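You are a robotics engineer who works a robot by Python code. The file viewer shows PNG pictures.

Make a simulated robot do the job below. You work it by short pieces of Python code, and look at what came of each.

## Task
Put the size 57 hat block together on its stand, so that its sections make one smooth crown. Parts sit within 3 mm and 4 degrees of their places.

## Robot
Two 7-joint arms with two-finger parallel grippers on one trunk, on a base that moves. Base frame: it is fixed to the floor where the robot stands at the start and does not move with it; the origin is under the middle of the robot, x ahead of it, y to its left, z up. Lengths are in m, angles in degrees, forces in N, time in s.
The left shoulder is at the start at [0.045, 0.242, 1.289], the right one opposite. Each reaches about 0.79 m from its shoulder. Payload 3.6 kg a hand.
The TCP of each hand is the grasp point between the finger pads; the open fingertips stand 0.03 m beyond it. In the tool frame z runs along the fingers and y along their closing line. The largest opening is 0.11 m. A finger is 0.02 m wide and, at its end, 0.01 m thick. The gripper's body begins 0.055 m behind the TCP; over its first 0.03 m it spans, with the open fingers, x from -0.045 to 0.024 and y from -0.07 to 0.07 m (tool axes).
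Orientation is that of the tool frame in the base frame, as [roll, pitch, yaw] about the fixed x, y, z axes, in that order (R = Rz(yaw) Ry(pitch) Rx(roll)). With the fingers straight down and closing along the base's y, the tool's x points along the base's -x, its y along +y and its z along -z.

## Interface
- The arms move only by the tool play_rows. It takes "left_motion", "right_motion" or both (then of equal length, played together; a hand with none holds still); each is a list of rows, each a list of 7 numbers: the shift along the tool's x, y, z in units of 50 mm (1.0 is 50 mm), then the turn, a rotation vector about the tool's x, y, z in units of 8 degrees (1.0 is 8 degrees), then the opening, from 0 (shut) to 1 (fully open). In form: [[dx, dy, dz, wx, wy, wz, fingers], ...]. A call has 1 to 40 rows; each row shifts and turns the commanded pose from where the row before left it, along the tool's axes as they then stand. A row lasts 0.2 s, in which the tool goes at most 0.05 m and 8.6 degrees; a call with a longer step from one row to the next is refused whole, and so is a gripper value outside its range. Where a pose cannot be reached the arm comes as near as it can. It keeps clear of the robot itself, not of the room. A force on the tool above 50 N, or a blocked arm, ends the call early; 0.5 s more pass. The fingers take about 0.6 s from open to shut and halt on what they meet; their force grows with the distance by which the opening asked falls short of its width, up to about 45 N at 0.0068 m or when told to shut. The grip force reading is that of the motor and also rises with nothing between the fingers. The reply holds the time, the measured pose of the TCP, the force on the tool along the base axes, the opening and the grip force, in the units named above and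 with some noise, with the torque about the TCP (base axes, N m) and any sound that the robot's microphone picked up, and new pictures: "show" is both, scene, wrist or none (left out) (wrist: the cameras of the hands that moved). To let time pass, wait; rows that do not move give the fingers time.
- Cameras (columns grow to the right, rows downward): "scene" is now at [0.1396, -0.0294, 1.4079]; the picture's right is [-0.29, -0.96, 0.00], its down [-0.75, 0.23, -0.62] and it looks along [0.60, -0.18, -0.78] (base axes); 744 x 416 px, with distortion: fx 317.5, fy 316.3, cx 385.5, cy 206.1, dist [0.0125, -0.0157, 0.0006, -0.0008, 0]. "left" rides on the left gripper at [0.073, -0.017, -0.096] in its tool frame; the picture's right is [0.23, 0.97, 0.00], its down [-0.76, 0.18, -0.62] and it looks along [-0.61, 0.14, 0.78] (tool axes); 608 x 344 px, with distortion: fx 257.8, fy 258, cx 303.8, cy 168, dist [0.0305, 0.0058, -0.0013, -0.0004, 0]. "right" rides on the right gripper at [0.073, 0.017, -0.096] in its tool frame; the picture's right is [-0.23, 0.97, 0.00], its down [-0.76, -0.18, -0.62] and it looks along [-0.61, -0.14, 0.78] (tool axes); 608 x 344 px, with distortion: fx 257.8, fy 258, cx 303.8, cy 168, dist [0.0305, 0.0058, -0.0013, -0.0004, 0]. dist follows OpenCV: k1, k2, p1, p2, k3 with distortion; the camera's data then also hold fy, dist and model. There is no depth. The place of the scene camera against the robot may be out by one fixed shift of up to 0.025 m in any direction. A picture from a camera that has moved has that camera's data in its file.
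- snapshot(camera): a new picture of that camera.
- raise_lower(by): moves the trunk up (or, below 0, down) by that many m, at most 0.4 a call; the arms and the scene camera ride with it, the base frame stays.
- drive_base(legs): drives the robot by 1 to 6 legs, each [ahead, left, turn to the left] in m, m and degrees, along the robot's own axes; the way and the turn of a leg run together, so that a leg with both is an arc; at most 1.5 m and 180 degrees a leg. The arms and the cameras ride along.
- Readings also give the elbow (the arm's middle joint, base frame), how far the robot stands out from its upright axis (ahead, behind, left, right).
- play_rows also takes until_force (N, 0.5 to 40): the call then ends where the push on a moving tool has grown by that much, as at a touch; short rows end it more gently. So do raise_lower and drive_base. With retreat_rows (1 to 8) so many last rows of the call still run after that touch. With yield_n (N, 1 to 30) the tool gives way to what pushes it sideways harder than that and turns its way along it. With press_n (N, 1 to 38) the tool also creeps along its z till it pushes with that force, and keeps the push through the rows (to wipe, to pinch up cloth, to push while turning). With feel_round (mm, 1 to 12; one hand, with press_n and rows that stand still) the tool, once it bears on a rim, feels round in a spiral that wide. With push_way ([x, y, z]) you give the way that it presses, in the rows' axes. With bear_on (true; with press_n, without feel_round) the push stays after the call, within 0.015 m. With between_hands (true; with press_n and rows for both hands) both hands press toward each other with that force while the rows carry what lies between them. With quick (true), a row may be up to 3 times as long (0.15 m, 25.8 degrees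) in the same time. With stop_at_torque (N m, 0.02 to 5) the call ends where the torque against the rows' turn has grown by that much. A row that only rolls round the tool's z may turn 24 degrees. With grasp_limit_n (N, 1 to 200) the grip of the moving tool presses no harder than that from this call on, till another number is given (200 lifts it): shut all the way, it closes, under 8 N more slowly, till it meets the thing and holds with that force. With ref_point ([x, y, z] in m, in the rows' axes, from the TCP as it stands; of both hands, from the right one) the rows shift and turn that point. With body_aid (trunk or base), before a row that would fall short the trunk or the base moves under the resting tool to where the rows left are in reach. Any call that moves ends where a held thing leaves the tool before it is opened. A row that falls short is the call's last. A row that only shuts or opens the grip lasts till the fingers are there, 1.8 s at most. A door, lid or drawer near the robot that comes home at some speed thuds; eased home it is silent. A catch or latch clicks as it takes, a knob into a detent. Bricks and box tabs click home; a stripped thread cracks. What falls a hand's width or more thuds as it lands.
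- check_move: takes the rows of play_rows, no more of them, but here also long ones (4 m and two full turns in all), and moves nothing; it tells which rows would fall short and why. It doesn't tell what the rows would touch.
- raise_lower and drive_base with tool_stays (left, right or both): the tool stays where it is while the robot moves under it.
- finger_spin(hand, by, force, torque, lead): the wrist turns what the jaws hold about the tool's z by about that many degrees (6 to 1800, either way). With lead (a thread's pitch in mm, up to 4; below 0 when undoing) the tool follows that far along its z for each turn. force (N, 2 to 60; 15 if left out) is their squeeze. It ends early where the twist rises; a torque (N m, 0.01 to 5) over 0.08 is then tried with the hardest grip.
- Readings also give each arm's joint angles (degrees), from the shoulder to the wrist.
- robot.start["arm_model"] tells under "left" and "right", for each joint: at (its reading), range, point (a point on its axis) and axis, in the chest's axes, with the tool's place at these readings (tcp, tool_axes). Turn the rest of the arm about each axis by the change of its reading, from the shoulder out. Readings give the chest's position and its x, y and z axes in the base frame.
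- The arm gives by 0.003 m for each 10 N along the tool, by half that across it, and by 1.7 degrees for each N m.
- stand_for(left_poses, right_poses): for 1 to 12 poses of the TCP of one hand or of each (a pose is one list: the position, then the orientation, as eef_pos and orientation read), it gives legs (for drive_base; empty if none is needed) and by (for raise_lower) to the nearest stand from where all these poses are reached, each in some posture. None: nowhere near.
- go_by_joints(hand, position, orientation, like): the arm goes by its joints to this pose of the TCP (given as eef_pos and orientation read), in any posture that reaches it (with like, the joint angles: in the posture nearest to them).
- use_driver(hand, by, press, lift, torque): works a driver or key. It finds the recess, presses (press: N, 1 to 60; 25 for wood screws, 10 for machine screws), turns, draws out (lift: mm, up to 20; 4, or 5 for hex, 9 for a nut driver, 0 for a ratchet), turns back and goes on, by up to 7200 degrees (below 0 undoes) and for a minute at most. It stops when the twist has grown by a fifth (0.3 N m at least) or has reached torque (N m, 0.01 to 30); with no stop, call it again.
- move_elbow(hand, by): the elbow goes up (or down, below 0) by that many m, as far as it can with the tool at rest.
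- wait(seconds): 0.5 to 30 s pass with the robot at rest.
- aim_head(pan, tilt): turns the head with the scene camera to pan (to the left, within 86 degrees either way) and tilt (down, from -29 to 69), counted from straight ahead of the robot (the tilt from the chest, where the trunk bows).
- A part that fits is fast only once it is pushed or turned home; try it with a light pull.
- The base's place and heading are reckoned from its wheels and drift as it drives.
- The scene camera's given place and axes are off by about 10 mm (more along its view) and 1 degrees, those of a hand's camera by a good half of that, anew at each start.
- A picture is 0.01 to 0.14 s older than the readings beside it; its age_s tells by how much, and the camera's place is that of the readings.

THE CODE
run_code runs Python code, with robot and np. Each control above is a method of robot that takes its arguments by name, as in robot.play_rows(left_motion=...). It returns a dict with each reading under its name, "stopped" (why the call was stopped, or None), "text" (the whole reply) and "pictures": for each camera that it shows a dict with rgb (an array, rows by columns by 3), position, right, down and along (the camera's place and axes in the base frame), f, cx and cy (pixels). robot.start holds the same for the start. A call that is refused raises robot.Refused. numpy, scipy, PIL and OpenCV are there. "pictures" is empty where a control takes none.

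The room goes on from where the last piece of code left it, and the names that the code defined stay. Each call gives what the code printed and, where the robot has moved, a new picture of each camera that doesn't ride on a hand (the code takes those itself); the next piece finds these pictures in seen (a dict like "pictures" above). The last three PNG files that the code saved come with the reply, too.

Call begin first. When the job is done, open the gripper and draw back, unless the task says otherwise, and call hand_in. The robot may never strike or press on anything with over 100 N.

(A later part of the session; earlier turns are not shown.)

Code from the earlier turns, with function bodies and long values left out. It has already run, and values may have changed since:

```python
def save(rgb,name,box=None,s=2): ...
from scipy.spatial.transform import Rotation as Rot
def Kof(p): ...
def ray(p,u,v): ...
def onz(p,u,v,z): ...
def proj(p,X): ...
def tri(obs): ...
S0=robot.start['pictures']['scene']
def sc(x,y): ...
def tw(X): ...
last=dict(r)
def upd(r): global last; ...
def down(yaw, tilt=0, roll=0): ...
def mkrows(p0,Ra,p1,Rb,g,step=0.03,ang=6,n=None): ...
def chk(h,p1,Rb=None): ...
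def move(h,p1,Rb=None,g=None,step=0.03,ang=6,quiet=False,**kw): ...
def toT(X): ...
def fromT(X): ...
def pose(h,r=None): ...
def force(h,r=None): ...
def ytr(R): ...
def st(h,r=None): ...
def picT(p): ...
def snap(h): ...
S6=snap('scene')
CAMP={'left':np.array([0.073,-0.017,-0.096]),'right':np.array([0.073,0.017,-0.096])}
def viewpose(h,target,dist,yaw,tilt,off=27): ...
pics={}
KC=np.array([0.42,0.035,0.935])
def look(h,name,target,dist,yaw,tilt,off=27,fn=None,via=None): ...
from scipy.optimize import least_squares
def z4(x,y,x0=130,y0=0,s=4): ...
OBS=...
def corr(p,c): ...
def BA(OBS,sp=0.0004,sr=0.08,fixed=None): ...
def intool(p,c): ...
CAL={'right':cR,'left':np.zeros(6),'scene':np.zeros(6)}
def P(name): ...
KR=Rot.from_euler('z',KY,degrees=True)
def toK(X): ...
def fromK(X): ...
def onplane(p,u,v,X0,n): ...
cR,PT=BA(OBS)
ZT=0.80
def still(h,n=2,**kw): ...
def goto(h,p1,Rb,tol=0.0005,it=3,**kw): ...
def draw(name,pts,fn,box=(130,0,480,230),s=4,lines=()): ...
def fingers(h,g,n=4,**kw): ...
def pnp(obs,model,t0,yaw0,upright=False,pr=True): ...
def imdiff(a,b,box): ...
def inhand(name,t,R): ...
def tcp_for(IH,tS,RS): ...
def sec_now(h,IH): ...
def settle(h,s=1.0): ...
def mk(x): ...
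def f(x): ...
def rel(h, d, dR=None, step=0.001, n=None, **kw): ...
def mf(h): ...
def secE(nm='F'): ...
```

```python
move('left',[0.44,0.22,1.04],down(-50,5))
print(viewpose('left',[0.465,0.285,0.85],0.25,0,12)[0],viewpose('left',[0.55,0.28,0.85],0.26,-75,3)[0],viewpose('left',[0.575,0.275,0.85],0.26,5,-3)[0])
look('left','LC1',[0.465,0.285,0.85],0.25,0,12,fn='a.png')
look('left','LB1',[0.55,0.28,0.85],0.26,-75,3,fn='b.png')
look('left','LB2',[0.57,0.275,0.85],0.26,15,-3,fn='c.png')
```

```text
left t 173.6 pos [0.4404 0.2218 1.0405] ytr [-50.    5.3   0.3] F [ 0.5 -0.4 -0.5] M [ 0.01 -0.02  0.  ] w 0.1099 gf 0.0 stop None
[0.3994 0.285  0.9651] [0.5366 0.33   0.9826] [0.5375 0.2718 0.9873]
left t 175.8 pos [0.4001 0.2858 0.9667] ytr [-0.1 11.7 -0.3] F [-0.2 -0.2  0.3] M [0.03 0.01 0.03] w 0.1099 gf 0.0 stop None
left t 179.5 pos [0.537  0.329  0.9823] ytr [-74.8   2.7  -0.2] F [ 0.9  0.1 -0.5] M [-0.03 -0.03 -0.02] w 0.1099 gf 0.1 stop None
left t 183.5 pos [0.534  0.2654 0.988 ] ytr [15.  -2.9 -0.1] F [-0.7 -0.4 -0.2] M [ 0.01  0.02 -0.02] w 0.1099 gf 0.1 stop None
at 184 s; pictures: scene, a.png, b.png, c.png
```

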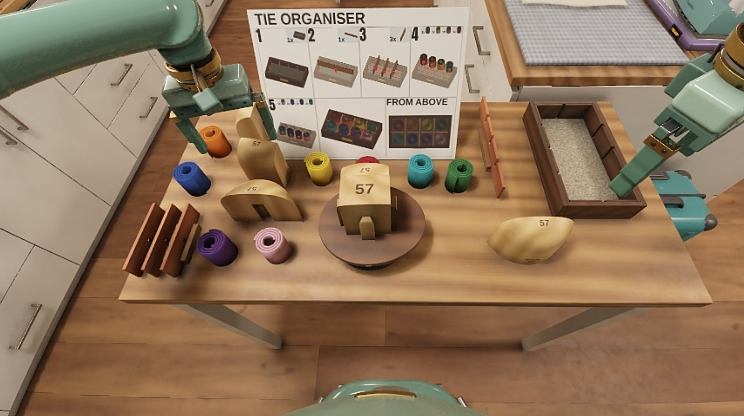

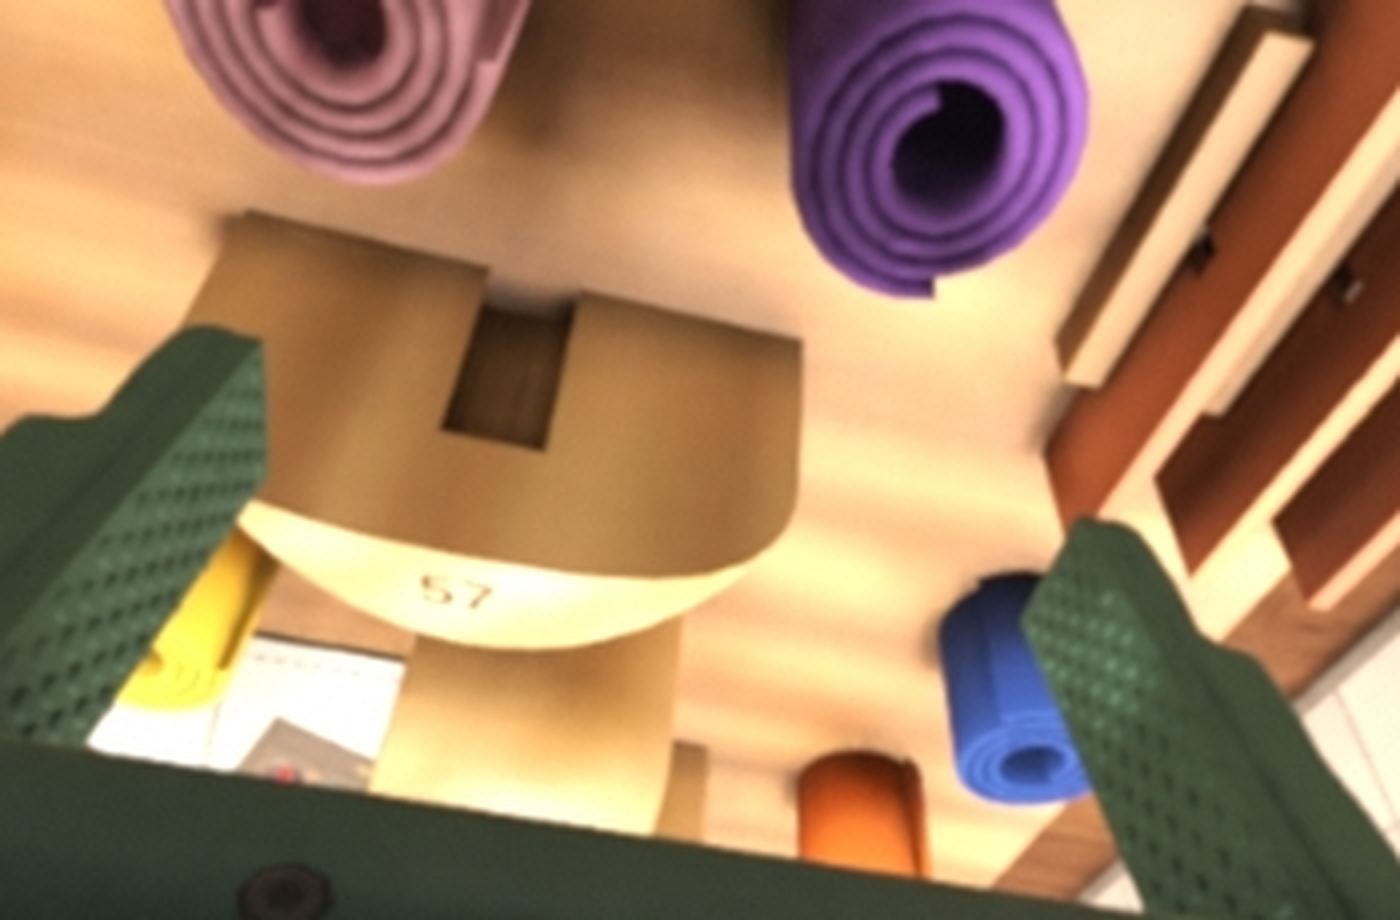

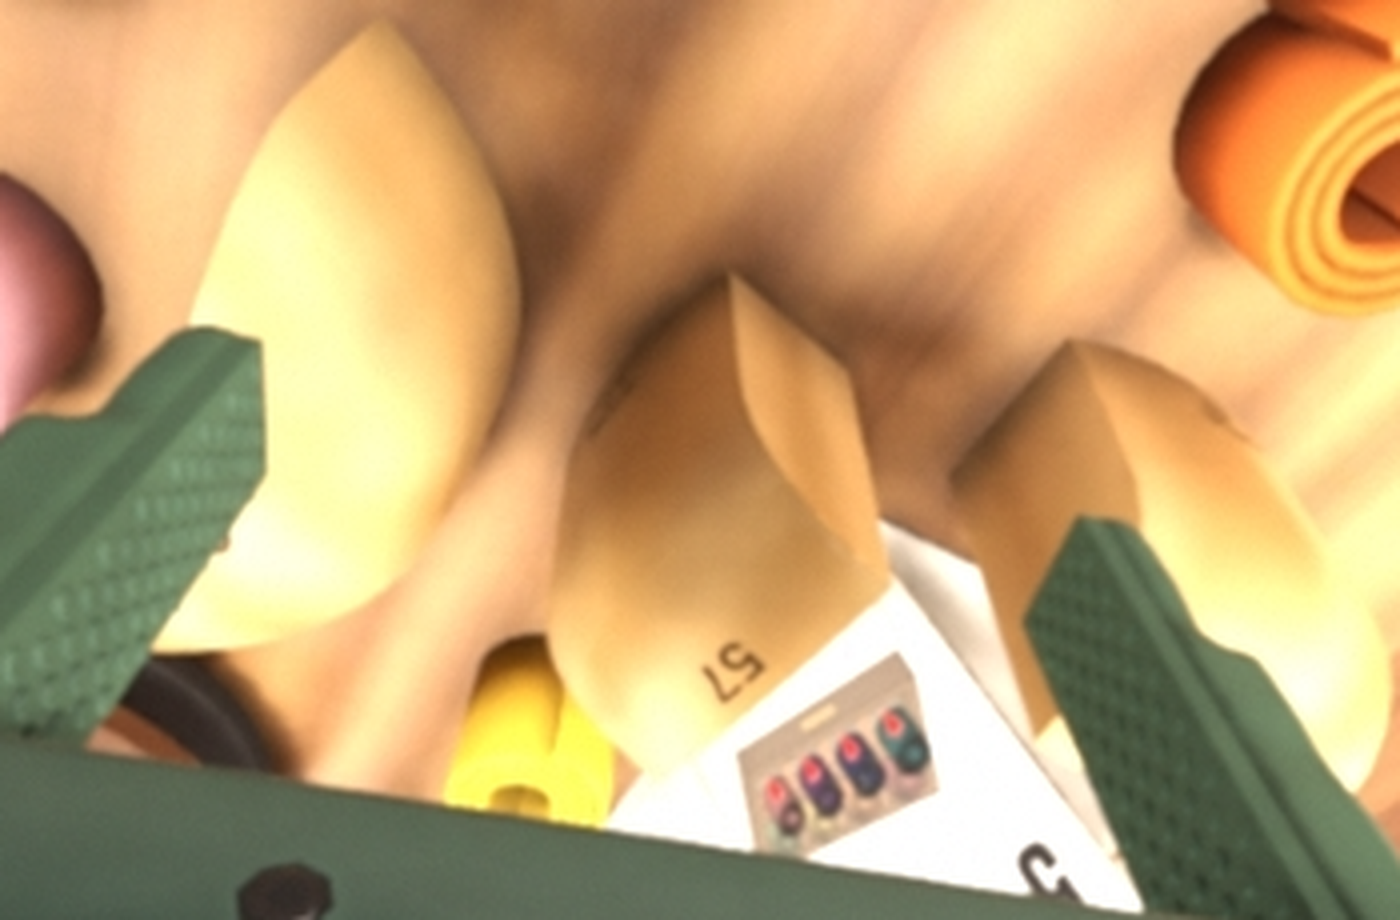

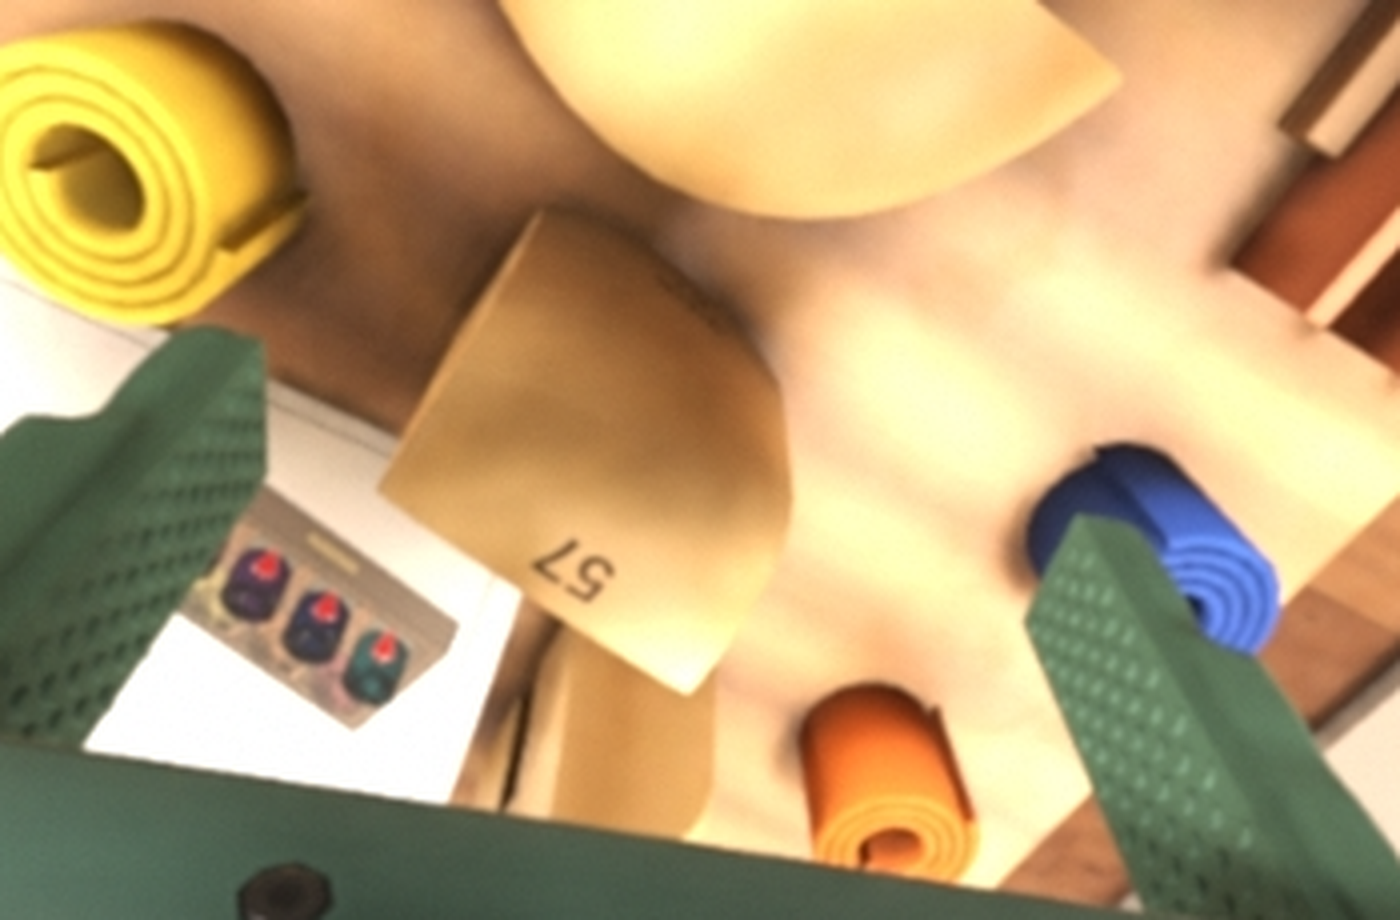

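```python
OBL={
'LK1':dict(tNR=(421,408),tNL=(879,421),bNR=(504,176),bNL=(841,186),NtoR=(606,266),NtoL=(714,270),NboR=(622,131),NboL=(729,131),CbR=(1117,328),LboN=(878,264)),
'LK2':dict(tNL=(633,288),tFL=(914,442),tNR=(448,601),tFR=(683,697),bNL=(668,67),LboN=(763,67),LboF=(832,119),LtoN=(768,208),LtoF=(840,251),NtoR=(490,374),SboL=(996,290),bFL=(868,206)),
'LK3':dict(tNL=(434,365),tFL=(752,262),tNR=(607,694),tFR=(859,632),LboN=(573,84),LboF=(653,54),LtoN=(546,196),LtoF=(623,171),SboL=(931,6),bFL=(746,76)),
'LC1':dict(CbR=(246,211),CbL=(803,342)),
'LB1':dict(CbL=(383,18),BoL=(731,270),BtL=(893,579),BtR=(655,779)),
'LB2':dict(CbL=(1126,78),BoL=(779,383),BtL=(689,696),BtR=(379,489)),
}
cL,PL=BA(OBL,fixed={n:PT[n] for n in('tNR','tNL','tFL','tFR','bNR','bNL','NtoR','NtoL','NboR','NboL')})
CAL['left']=cL
for n,X in PL.items(): print(n,X)
q=intool(pics['LK1'],cL);print(q['position'])
for xy,y in [((261,342),-0.055),((267,474),-0.055),((1081,517),0.055),((1025,623),0.055)]:
    o,d=ray(q,*z4(*xy));print(o+d*(y-o[1])/d[1])
p=P('LC1');a=onz(p,*z4(246,211),0.8);b=onz(p,*z4(803,342),0.8);print(a,b,np.linalg.norm(a-b))
nC=np.cross(b-a,[0,0,1]);nC/=np.linalg.norm(nC);eC=(b-a)/np.linalg.norm(b-a);mC=(a+b)/2
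for xy in [(488,268),(582,291),(442,429),(546,451),(500,563)]:
    X=onplane(p,*z4(*xy),a,nC);print(xy,((X-mC)@eC*1000).round(1),((X[2]-ZT)*1000).round(1))
print(onz(P('LB2'),*z4(541,208),.8),onz(P('LB1'),*z4(848,371),.8))
print('A',onz(P('LB1'),*z4(1073,340),.8),onz(P('LB1'),*z4(950,472),.8),'card',onz(P('LB1'),*z4(880,560),.8),onz(P('LB2'),*z4(270,375),.8),'yellow',onz(P('LB2'),*z4(88,180),.86))
```

```text
LK1 0.26 [ 0.4  0.6 -0.1] [-0.05  0.07  0.04] {}
LK2 0.34 [-1.2 -1.  -0.5] [ 0.06 -0.12  0.03] {'tNL': (np.float64(-0.1), np.float64(-1.3))}
LK3 0.28 [0.4 1.  1. ] [-0.14  0.06 -0.02] {}
LC1 0.7 [ 1.1  0.2 -0. ] [-0.05  0.17  0.08] {'CbL': (np.float64(1.2), np.float64(0.6))}
LB1 0.2 [ 0.   0.  -0.3] [ 0.02 -0.01 -0.01] {}
LB2 6.34 [-1.2 -1.9  0.1] [ 0.16 -0.22 -0.14] {'CbL': (np.float64(-17.9), np.float64(-0.5))}
cam [ 1.9692  4.8986 -3.0716] [-0.1635 -0.0101  0.1517] sd [0.756  0.8635 1.0233] [0.2184 0.1895 0.1502]
BoL [0.5581 0.3077 0.7858]
BtL [0.6018 0.3004 0.8949]
BtR [0.5839 0.2194 0.8964]
CbL [0.4581 0.3238 0.8029]
CbR [0.4585 0.1786 0.8   ]
LboF [0.4318 0.0868 0.8615]
LboN [0.4125 0.0866 0.8621]
LtoF [0.4295 0.0855 0.9299]
LtoN [0.4142 0.0845 0.9285]
NboL [0.384  0.0465 0.8624]
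NboR [0.385 0.022 0.863]
NtoL [0.3859 0.0443 0.9271]
NtoR [0.386  0.0244 0.9282]
SboL [0.4921 0.0782 0.8622]
bFL [0.4508 0.077  0.8632]
bNL [0.3947 0.0747 0.8613]
bNR [ 0.3966 -0.0061  0.8639]
tFL [0.4504 0.0768 0.9635]
tFR [ 0.4523 -0.0028  0.9645]
tNL [0.3942 0.0743 0.9634]
tNR [ 0.3961 -0.0049  0.9647]
[ 0.071  -0.0148 -0.1007]
[ 0.0134 -0.055   0.0218]
[-0.0047 -0.055   0.0221]
[0.0109 0.055  0.0275]
[-0.0079  0.055   0.0273]
[0.4588 0.1764 0.8   ] [0.4594 0.3207 0.8   ] 0.14435672757254003
(488, 268) -12.6 -0.4
(582, 291) 11.9 0.0
(442, 429) -11.0 66.3
(546, 451) 11.7 66.4
(500, 563) 7.7 103.0
[0.5442 0.2292 0.8   ] [0.599  0.3032 0.8   ]
A [0.6488 0.3401 0.8   ] [0.6445 0.2908 0.8   ] card [0.6446 0.2538 0.8   ] [0.6213 0.1784 0.8   ] yellow [0.5682 0.1482 0.86  ]
at 184 s; pictures: none, as the robot has not moved
```

```python
OBL['LB2'].pop('CbL')
NOM={}
for h in('left','right'):
    qs=[intool(p,np.zeros(6)) for p in pics.values() if p['cam']==h]
    q=dict(qs[0])
    for k in('position','right','down','along'): q[k]=np.median([x[k] for x in qs],axis=0)
    print(h,len(qs),q['position'],q['right'],q['down'],q['along']);q['position']=CAMP[h].copy();NOM[h]=q
FT={'left':[((261,342),1,-1),((267,474),-1,-1),((1081,517),1,1),((1025,623),-1,1)],'right':[((1127,338),1,1),((1122,478),-1,1),((259,522),1,-1),((323,635),-1,-1)]}
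def BA2(OB,sp=0.0005,sr=0.08):
    names=sorted({n for o in OB.values() for n in o});views=list(OB);nv=len(views)
    X0=[tri([(P(v),*z4(*OB[v][n])) for v in views if n in OB[v]])[0] for n in names]
    def res(x,det=False):
        c={'left':x[:6],'right':x[6:12]};w,zt_=x[12:14];dv=x[14:14+6*nv].reshape(-1,6);X=x[14+6*nv:].reshape(-1,3)
        out=[x[:3]/0.006,x[6:9]/0.006,x[3:6]/np.radians(0.6),x[9:12]/np.radians(0.6),dv[:,:3].ravel()/sp,dv[:,3:].ravel()/np.radians(sr),[(zt_-0.029)/0.002]]
        for h in c:
            e=proj(corr(NOM[h],c[h]),[[a*w,b*0.055,zt_] for _,a,b in FT[h]])-np.array([z4(*xy) for xy,_,_ in FT[h]]);out.append(e.ravel()/0.7)
            if det: print(h,e.ravel().round(1))
        for i,v in enumerate(views):
            q=corr(pics[v],c[pics[v]['cam']]+dv[i]);ns=list(OB[v])
            e=proj(q,X[[names.index(n) for n in ns]])-np.array([z4(*OB[v][n]) for n in ns])
            if det: print(v,np.sqrt((e**2).mean()).round(2),(dv[i,:3]*1000).round(1),np.degrees(dv[i,3:]).round(2),{n:k.round(1).tolist() for n,k in zip(ns,e) if np.abs(k).max()>0.9})
            out.append(e.ravel()/0.4)
        return np.concatenate(out)
    s=least_squares(res,np.r_[CAL['left'],CAL['right'],0.0093,0.028,np.zeros(6*nv),np.ravel(X0)],x_scale=0.001,loss='soft_l1',f_scale=2,max_nfev=25)
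    res(s.x,True);print(s.x[:3]*1000,np.degrees(s.x[3:6]),s.x[6:9]*1000,np.degrees(s.x[9:12]),s.x[12:14])
    return s.x[:6],s.x[6:12],dict(zip(names,s.x[14+6*nv:].reshape(-1,3)))
OB={**OBS,**OBL}
cL2,cR2,P2=BA2(OB)
for n,X in P2.items():
    if n[0] in 'BCtbS': print(n,X)
```

```text
left 6 [ 0.0727 -0.0175 -0.0949] [0.2274 0.9738 0.0009] [-0.7622  0.1786 -0.6223] [-0.6063  0.1409  0.7828]
right 28 [ 0.0733  0.017  -0.096 ] [-0.2277  0.9737 -0.0002] [-0.7614 -0.1777 -0.6233] [-0.6071 -0.1418  0.782 ]
left [ 0.5  0.3  0.3  0.3 -0.5 -0.  -0.4 -0.1]
right [-0.3 -0.3  0.1  0.2  0.4  0.7  0.3  0.3]
K3 0.54 [ 0.1 -0.3  0.6] [ 0.06 -0.01  0.06] {'bNR': [0.3, -1.6]}
K4 0.33 [-1.2 -0.3 -0. ] [-0.03 -0.04 -0.02] {}
K5 0.22 [ 0.1 -0.1 -0.1] [0.04 0.01 0.02] {}
K6 0.25 [0.4 0.1 0. ] [0.01 0.04 0.03] {}
K1 0.2 [-0.4  0.1  0.1] [-0.02 -0.04  0.02] {}
K2 0.33 [ 0.4  0.6 -0.1] [-0.08  0.02 -0.09] {}
E1 0.35 [ 0.3 -0.3  0.2] [-0.02  0.07 -0.  ] {}
E2 0.33 [-0.3 -0.  -0. ] [ 0.02 -0.04 -0.02] {'EgtR': [-0.1, 1.1]}
D1 0.27 [-0.4  0.2 -0.2] [-0.03 -0.05  0.01] {}
E3 0.15 [-0.4 -0.1 -0.3] [ 0.01 -0.03 -0.  ] {}
D2 0.18 [-0.  -0.5  0. ] [ 0.04 -0.    0.03] {}
D3 0.09 [ 0.1  0.1 -0.2] [ 0.01  0.01 -0.01] {}
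E4 0.17 [ 0.5 -0.  -0.3] [0.04 0.01 0.  ] {}
LK1 0.35 [ 0.2  0.3 -0.3] [0.01 0.02 0.01] {}
LK2 0.39 [-1.5 -1.7 -1. ] [ 0.07 -0.1   0.03] {'tNL': [0.1, -1.4]}
LK3 0.26 [0.3 0.5 0.4] [-0.05  0.05 -0.03] {}
LC1 0.11 [ 0.1 -0.4 -0.1] [0.05 0.01 0.02] {}
LB1 0.24 [ 0.2  0.4 -0.1] [-0.03  0.01 -0.02] {}
LB2 0.3 [ 0.1 -0.3  0.2] [ 0.01 -0.01 -0.  ] {}
[2.36   6.8757 0.4015] [ 0.1889 -0.0516  0.3025] [3.1702 5.0281 9.0476] [ 0.4531 -0.5452 -0.2052] [0.0093 0.027 ]
BoL [0.5574 0.3094 0.7961]
BtL [0.5995 0.3019 0.901 ]
BtR [0.5825 0.2241 0.9017]
CbL [0.46   0.3214 0.7999]
CbR [0.4592 0.1779 0.7992]
SboL [0.492  0.0775 0.8629]
bFL [0.4509 0.0765 0.8641]
bFR [ 0.4521 -0.0033  0.8625]
bNL [0.3952 0.0745 0.8621]
bNR [ 0.3972 -0.0056  0.8647]
boxb [ 0.4593 -0.4938  0.8044]
boxbL [ 0.4594 -0.3369  0.8054]
boxt [ 0.459  -0.4929  0.8551]
boxtL [ 0.4596 -0.3363  0.8563]
tFL [0.4503 0.076  0.964 ]
tFR [ 0.4521 -0.0027  0.965 ]
tNL [0.395  0.0739 0.9642]
tNR [ 0.3969 -0.0043  0.9651]
at 184 s; pictures: none, as the robot has not moved
```

```python
CAL['left']=cL2
print('card top-left',tri([(S6,246,9),(picT(S0),220,82)]),'top right',tri([(S6,470,6),(picT(S0),381,13)]))
print('card 5',tri([(P('LB1'),*z4(901,652)),(P('LB2'),*z4(459,625))]))
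d=P2['BtL']-P2['BtR'];ywB=np.degrees(np.arctan2(-d[0],d[1]));print(ywB)
RB=down(ywB);gB=(P2['BtL']+P2['BtR'])/2+Rot.from_euler('z',ywB,degrees=True).apply([-0.02,0,0]);gB[2]=0.874;print(gB)
print(chk('left',gB,RB))
move('left',gB+[0,0,0.085],RB,step=0.02);settle('left',0.6)
pics['LB3']=snap('left');draw('LB3',[P2[n] for n in('BtL','BtR','BoL')],'a.png')
```

```text
card top-left (array([0.7543, 0.2631, 1.0892]), [0.0029, 0.0029]) top right (array([ 0.7416, -0.1491,  1.1025]), [0.0024, 0.0024])
card 5 (array([0.6451, 0.2529, 0.8455]), [0.0003, 0.0003])
-12.342072958498985
[0.5715 0.2673 0.874 ]
every row is in reach
left t 185.5 pos [0.57   0.2684 0.9578] ytr [-12.5   0.3   0.1] F [-0.1 -0.3 -0.3] M [-0.   -0.02  0.01] w 0.1099 gf 0.0 stop None
left t 186.1 pos [0.57   0.2683 0.9578] ytr [-12.4   0.4   0.1] F [ 0.8 -0.3  0.4] M [-0.01  0.03  0.  ] w 0.1099 gf 0.1 stop None
at 186 s; pictures: scene, a.png
```

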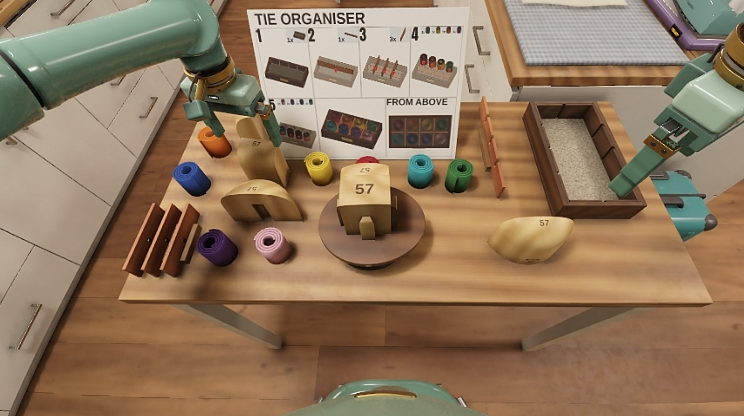

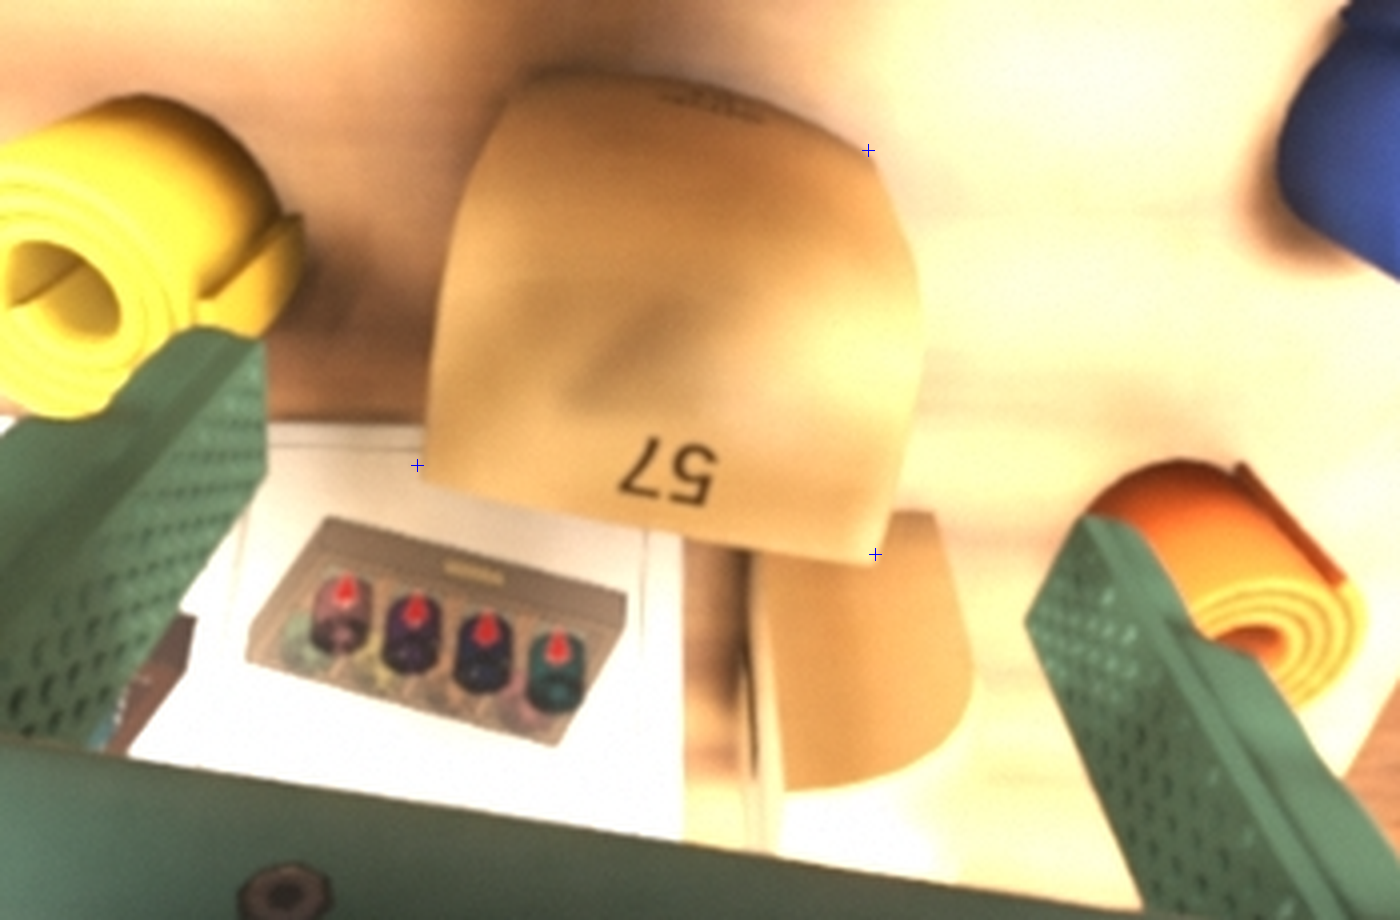

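```python
a=onz(P('LB3'),*z4(872,568),0.902);b=onz(P('LB3'),*z4(423,478),0.902);d=a-b;print(a,b,np.linalg.norm(d),np.degrees(np.arctan2(-d[0],d[1])))
ywB=(ywB+np.degrees(np.arctan2(-d[0],d[1])))/2
RB=down(ywB);gB=(a+b)/2+Rot.from_euler('z',ywB,degrees=True).apply([-0.0205,0,0]);gB[2]=0.874;print(gB)
move('left',gB+[0,0,0.05],RB,step=0.01)
move('left',gB,RB,step=0.005,until_force=5);settle('left',0.5)
pics['LB4']=snap('left');draw('LB4',[a,b],'a.png')
```

```text
[0.6018 0.3015 0.902 ] [0.5847 0.2248 0.902 ] 0.078606683955663 -12.532883856871152
[0.5732 0.2676 0.874 ]
left t 187.4 pos [0.5729 0.266  0.9245] ytr [-12.5  -0.5  -0.3] F [ 0.1 -0.9  1.4] M [-0.    0.01  0.  ] w 0.1099 gf 0.1 stop None
left t 190.3 pos [0.5727 0.2667 0.8736] ytr [-12.5   0.4   0.4] F [-0.5  0.1  0.3] M [-0.01 -0.    0.03] w 0.1099 gf 0.1 stop None
left t 190.8 pos [0.5727 0.2668 0.8737] ytr [-12.5   0.4   0.4] F [-0.7  0.7 -0.5] M [ 0.02 -0.   -0.01] w 0.1099 gf 0.0 stop None
at 191 s; pictures: scene, a.png
```

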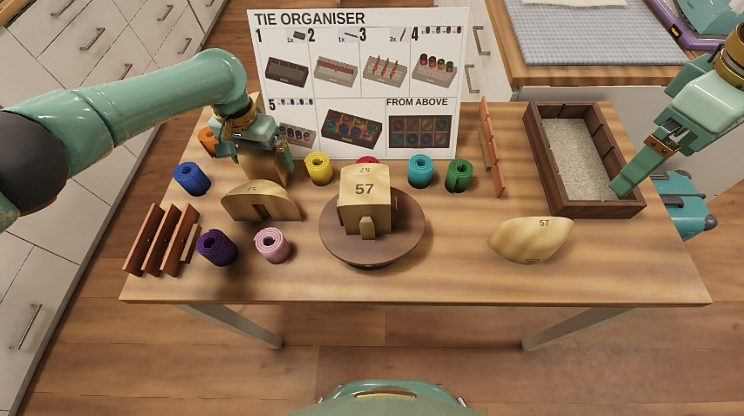

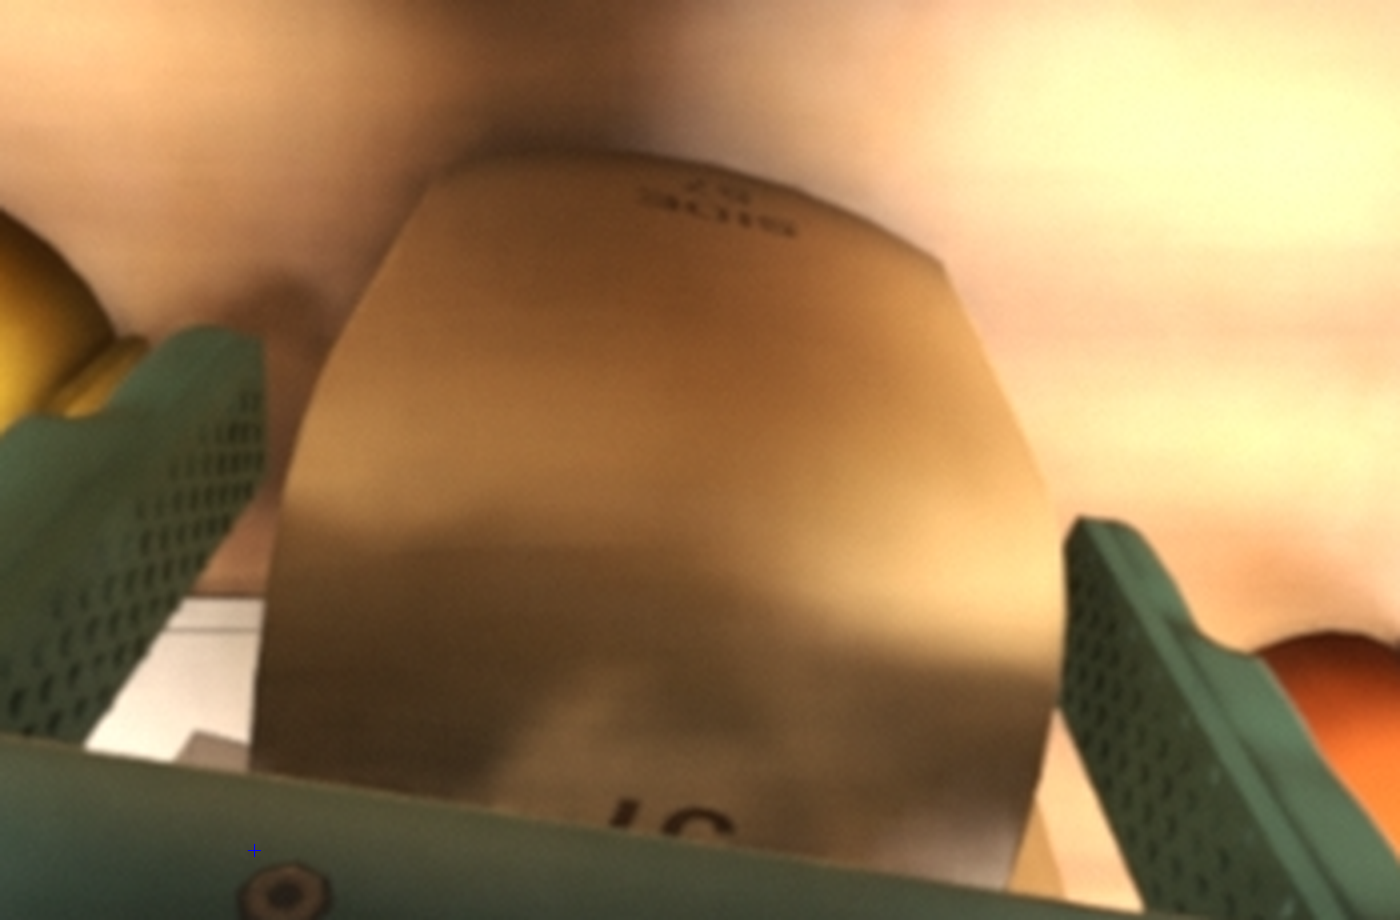

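```python
fingers('left',0.76,3)
fingers('left',0.62,5)
fingers('left',0.0,1);settle('left',0.5)
pB,RgB=pose('left');pics['LB5']=snap('left')
for dz in (0.004,0.010,0.02,0.035):
    move('left',pB+[0,0,dz],RgB,step=0.003);still('left',3)
    pics['LB6']=snap('left');print(last['left_mean force'],imdiff(pics['LB5'],pics['LB6'],(285,42,335,64)),imdiff(pics['LB5'],pics['LB6'],(275,192,320,212)))
save(pics['LB5']['rgb'],'a.png',(130,0,480,230),4);save(pics['LB6']['rgb'],'b.png',(130,0,480,230),4)
```

```text
left t 192.2 pos [0.5729 0.2671 0.8735] ytr [-12.4   0.3   0.4] F [ 0.2 -1.5 -0.2] M [-0.01  0.04  0.  ] w 0.0838 gf 0.7 stop None
left t 194.2 pos [0.5732 0.2678 0.8735] ytr [-12.5   0.2   0.3] F [-0.1  0.6  0.3] M [-0.04 -0.    0.  ] w 0.0797 gf 45.0 stop None
left t 195.0 pos [0.5732 0.2678 0.8735] ytr [-12.5   0.1   0.3] F [ 0.1 -0.2  0. ] M [-0.01  0.   -0.02] w 0.0797 gf 44.8 stop None
left t 195.5 pos [0.5732 0.2678 0.8735] ytr [-12.5   0.1   0.3] F [ 0.3 -0.1  1.1] M [ 0.01 -0.02 -0.01] w 0.0797 gf 44.7 stop None
left t 196.2 pos [0.5743 0.2689 0.8776] ytr [-12.2  -0.    0.3] F [ 0.6 -0.6 -1.5] M [ 0.01 -0.03  0.01] w 0.0797 gf 44.9 stop None
[0.29, -0.22, -1.49] (0.08, -0.14, 0.99) (-0.09, 0.09, 0.97)
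left t 197.9 pos [0.5744 0.2681 0.8844] ytr [-12.5   0.2   0.3] F [-0.2 -0.4 -1.7] M [ 0.02  0.02 -0.01] w 0.0797 gf 44.7 stop None
[-0.04, -0.37, -1.97] (0.08, -0.22, 0.95) (0.02, -0.01, 0.99)
left t 199.7 pos [0.5736 0.2674 0.8931] ytr [-12.5   0.1   0.3] F [-0.2 -0.8 -1.7] M [ 0.04 -0.02 -0.02] w 0.0797 gf 44.4 stop None
[0.05, 0.22, -2.02] (0.11, 0.01, 0.9) (0.0, -0.02, 0.98)
left t 201.9 pos [0.5726 0.2672 0.9091] ytr [-12.3   0.1   0.1] F [ 0.9  0.2 -0.7] M [-0.02  0.    0.01] w 0.0797 gf 44.7 stop None
[-0.27, -0.2, -1.67] (-0.05, 0.13, 0.93) (0.03, -0.03, 0.97)
at 203 s; pictures: scene, a.png, b.png
```

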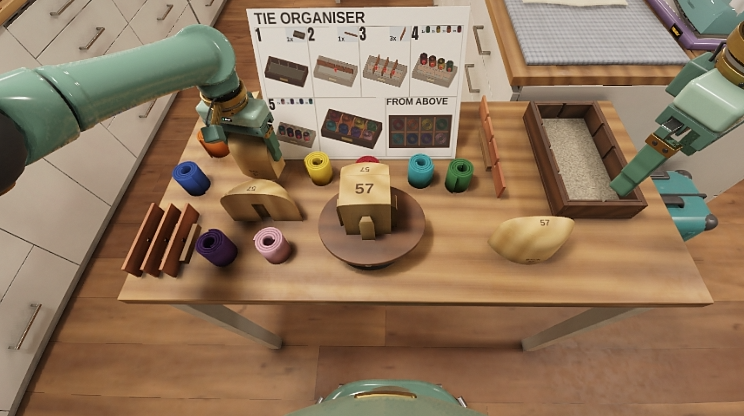

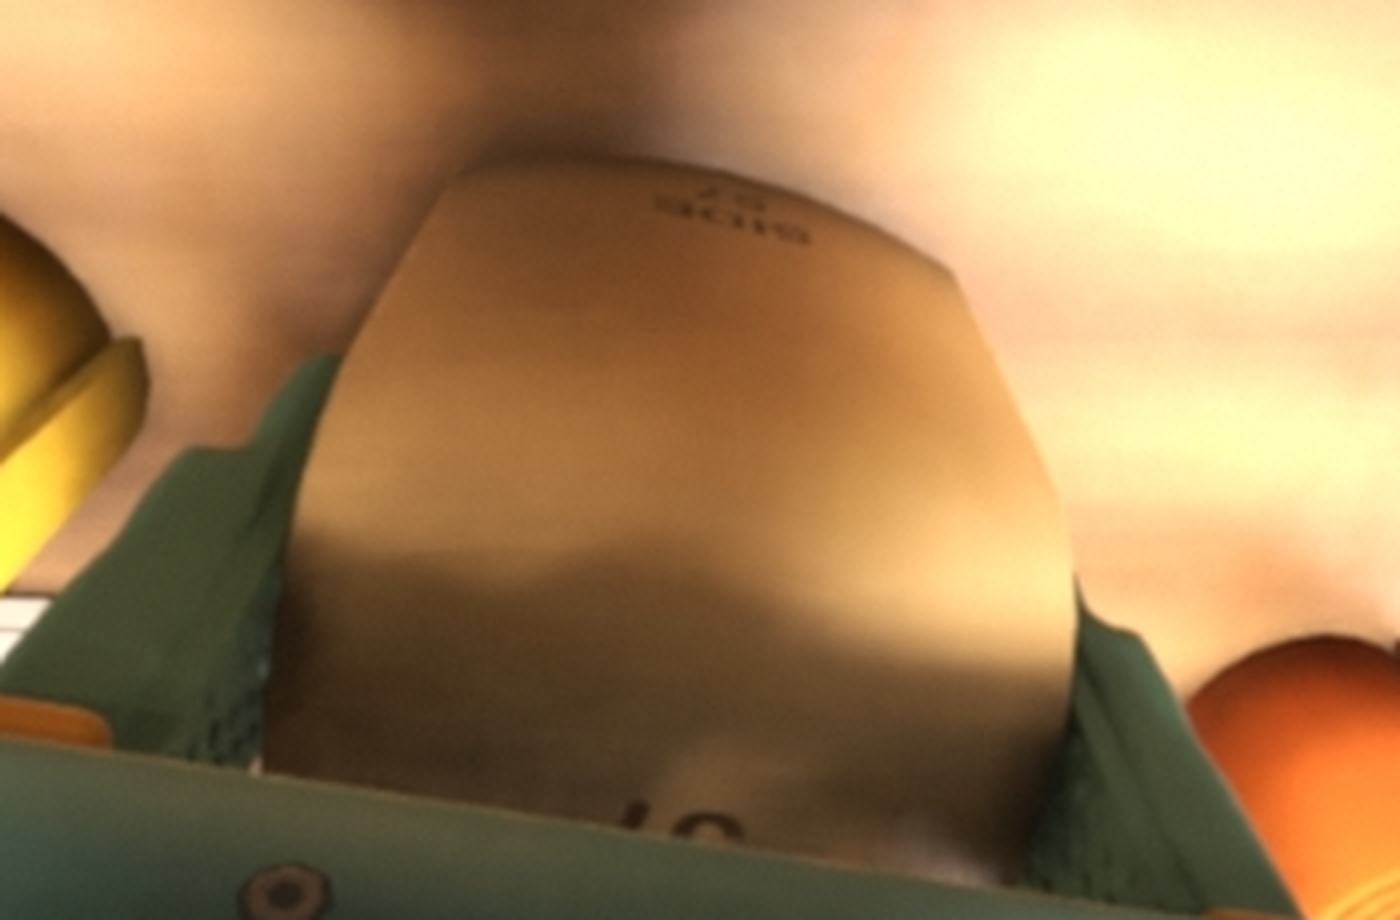

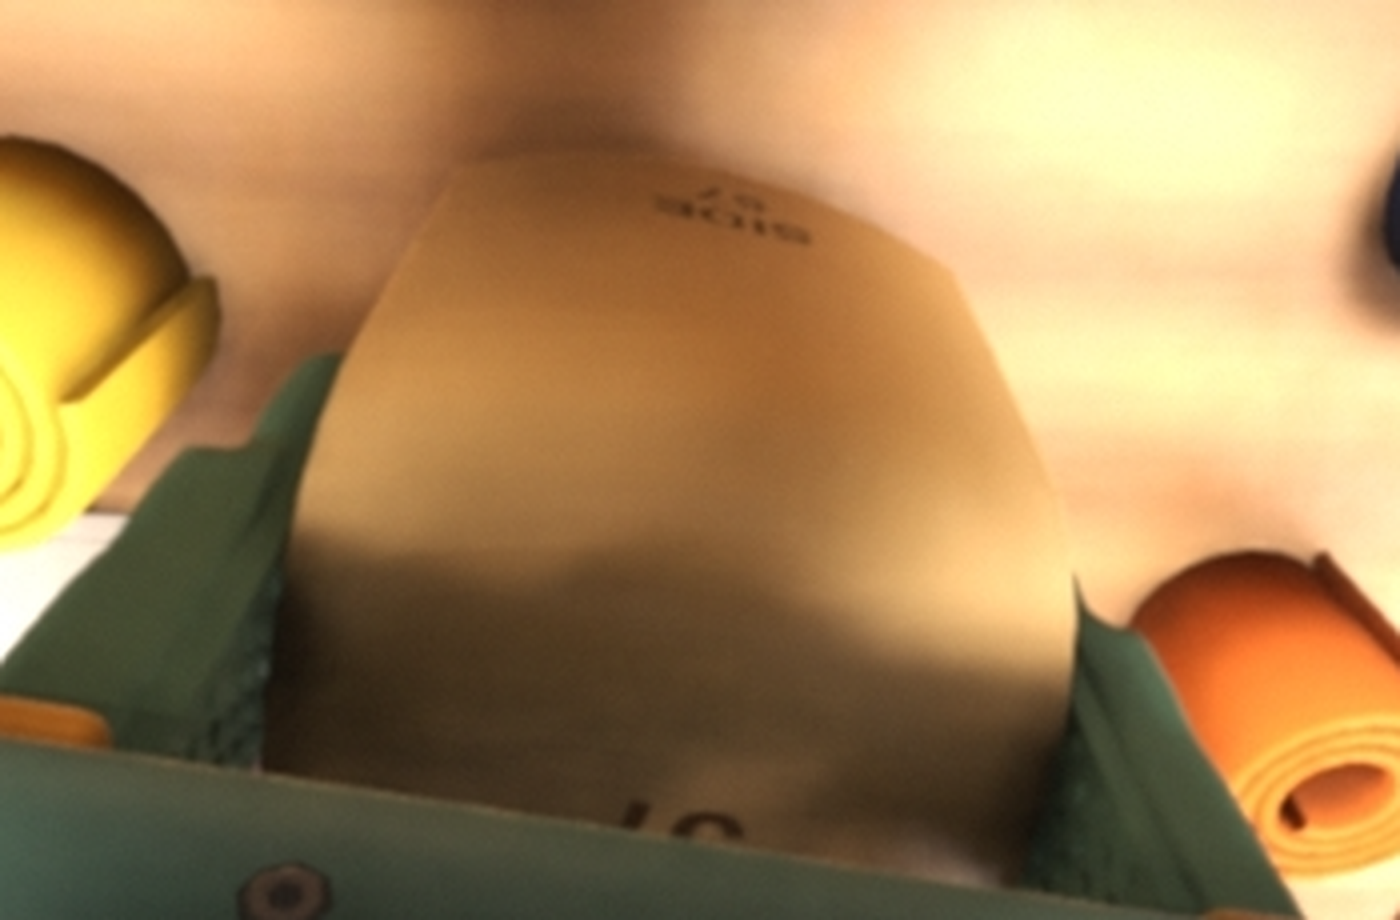

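```python
def campose(h,q=None):
    q=q or snap(h)
    def M(p):
        R=np.array([p['right'],p['down'],p['along']],float).T;u,_,vt=np.linalg.svd(R);return Rot.from_matrix(u@vt)
    R=M(q)*M(NOM[h]).inv()
    return np.array(q['position'])-R.apply(NOM[h]['position']),R
def stK(h,q=None):
    p,R=campose(h,q);print(h,'TCP(cam) in key',(toK(p)*1000).round(1),ytr(KR.inv()*R).round(2));return p,R
for nm in('F2','F3','F4'): stK('right',pics[nm])
p5,R5=campose('left',pics['LB5']);print(p5,ytr(R5))
pT=fromK([-(0.0278+0.0205+0.015),0,0.080+0.0735]);RT=KR*down(0,*ytr(R5)[1:]);print(pT)
p,R=pose('left')
move('left',[p[0]-0.003,p[1],pT[2]],R,step=0.015)
print(chk('left',[pT[0]-0.005,0.17,pT[2]],RT))
move('left',[pT[0]-0.005,0.17,pT[2]],RT,step=0.02)
print(chk('left',pT,RT))
move('left',pT,RT,step=0.02);settle('left',0.6)
pics['N1']=snap('left');stK('left',pics['N1']);print(imdiff(pics['LB5'],pics['N1'],(285,42,335,64)))
draw('N1',[PT[n] for n in('tNL','tNR','bNL','bNR','NboL','NboR')],'a.png')
```

```text
right TCP(cam) in key [ 48.    1.  148.8] [ 0.17 -0.19 -0.13]
right TCP(cam) in key [ 47.8   0.2 127.2] [ 0.07 -0.28 -0.15]
right TCP(cam) in key [47.3 -0.3 74.5] [ 0.07 -0.08 -0.17]
[0.5731 0.2685 0.8743] [-12.4101   0.1943   0.3132]
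[0.3598 0.0339 1.0155]
left t 204.6 pos [0.5698 0.2684 1.0146] ytr [-12.4   0.1   0.2] F [-0.5  0.1 -1.6] M [-0.02  0.01  0.01] w 0.0797 gf 44.9 stop None
every row is in reach
left t 207.5 pos [0.3545 0.1703 1.0153] ytr [1.9 0.5 0.6] F [-0.7  0.5 -1.1] M [-0.03 -0.01  0.01] w 0.0797 gf 45.0 stop None
every row is in reach
left t 209.4 pos [0.3586 0.0331 1.0157] ytr [1.2 0.2 0.3] F [ 0.1  0.3 -1.1] M [-0.01 -0.   -0.02] w 0.0797 gf 44.6 stop None
left t 210.0 pos [0.3585 0.0329 1.0145] ytr [1.2 0.2 0.2] F [ 0.4  0.  -2.4] M [0.   0.   0.05] w 0.0797 gf 44.4 stop None
left TCP(cam) in key [-64.4   0.7 153.4] [-0.43  0.21  0.24]
(-7.69, -16.05, 0.75)
at 210 s; pictures: scene, a.png
```

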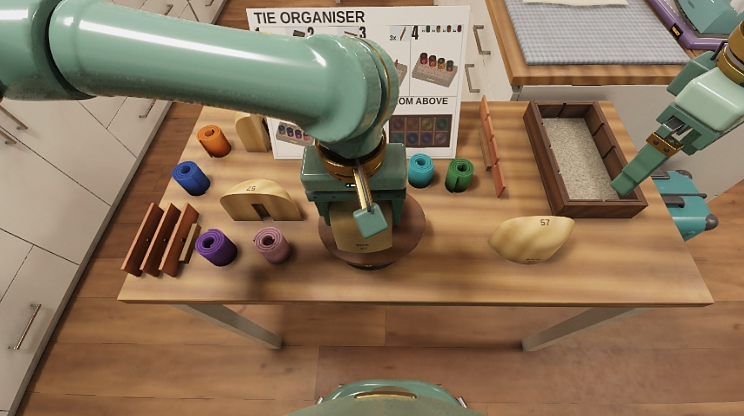

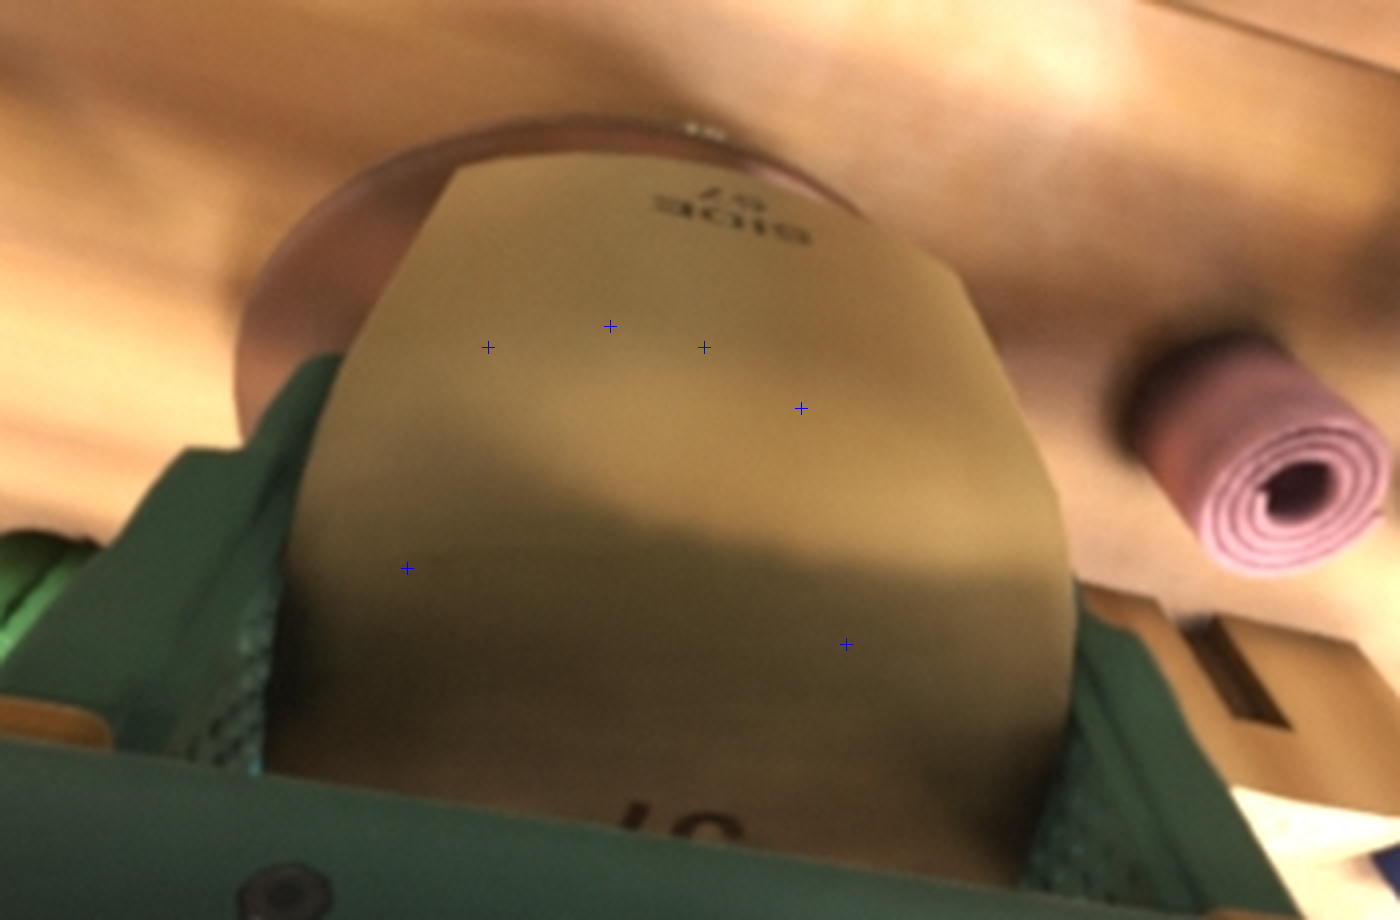

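```python
print(chk('right',[0.385,-0.17,1.0],down(85,32)))
move('right',[0.385,-0.22,1.06],down(70,20))
move('right',[0.385,-0.16,0.995],down(85,32),step=0.02);settle('right',0.5)
rel('left',KR.apply([0.010,-0.0007,-0.005]),Rot.from_euler('z',0.4,degrees=True),step=0.002);settle('left',0.6);stK('left')
pics['N2']=snap('right');draw('N2',[PT[n] for n in('tNL','tNR','bNR','NtoR')],'a.png')
```

```text
every row is in reach
right t 212.1 pos [ 0.3848 -0.2201  1.0609] ytr [70.1 20.1 -0.1] F [-0.1  0.5 -0.8] M [-0.03  0.01 -0.01] w 0.1095 gf 0.1 stop None
right t 213.8 pos [ 0.3855 -0.1599  0.9932] ytr [84.7 31.8  0.1] F [ 0.1 -0.2  0.5] M [-0.02  0.01  0.  ] w 0.1095 gf 0.1 stop None
right t 214.3 pos [ 0.3859 -0.16    0.9937] ytr [84.6 31.8  0.2] F [-0.   0.1 -0.5] M [-0.   -0.02  0.02] w 0.1095 gf 0.0 stop None
left t 215.8 pos [0.3686 0.0332 1.0103] ytr [1.7 0.2 0.3] F [-0.2 -0.8 -1.4] M [-0.02  0.02 -0.01] w 0.0797 gf 44.7 stop None
left t 216.4 pos [0.3687 0.0331 1.0105] ytr [1.7 0.2 0.3] F [-0.1  0.3 -1.5] M [ 0.01 -0.02 -0.01] w 0.0797 gf 45.1 stop None
left TCP(cam) in key [-53.3  -0.8 147.1] [0.26 0.28 0.28]
at 216 s; pictures: scene, a.png
```

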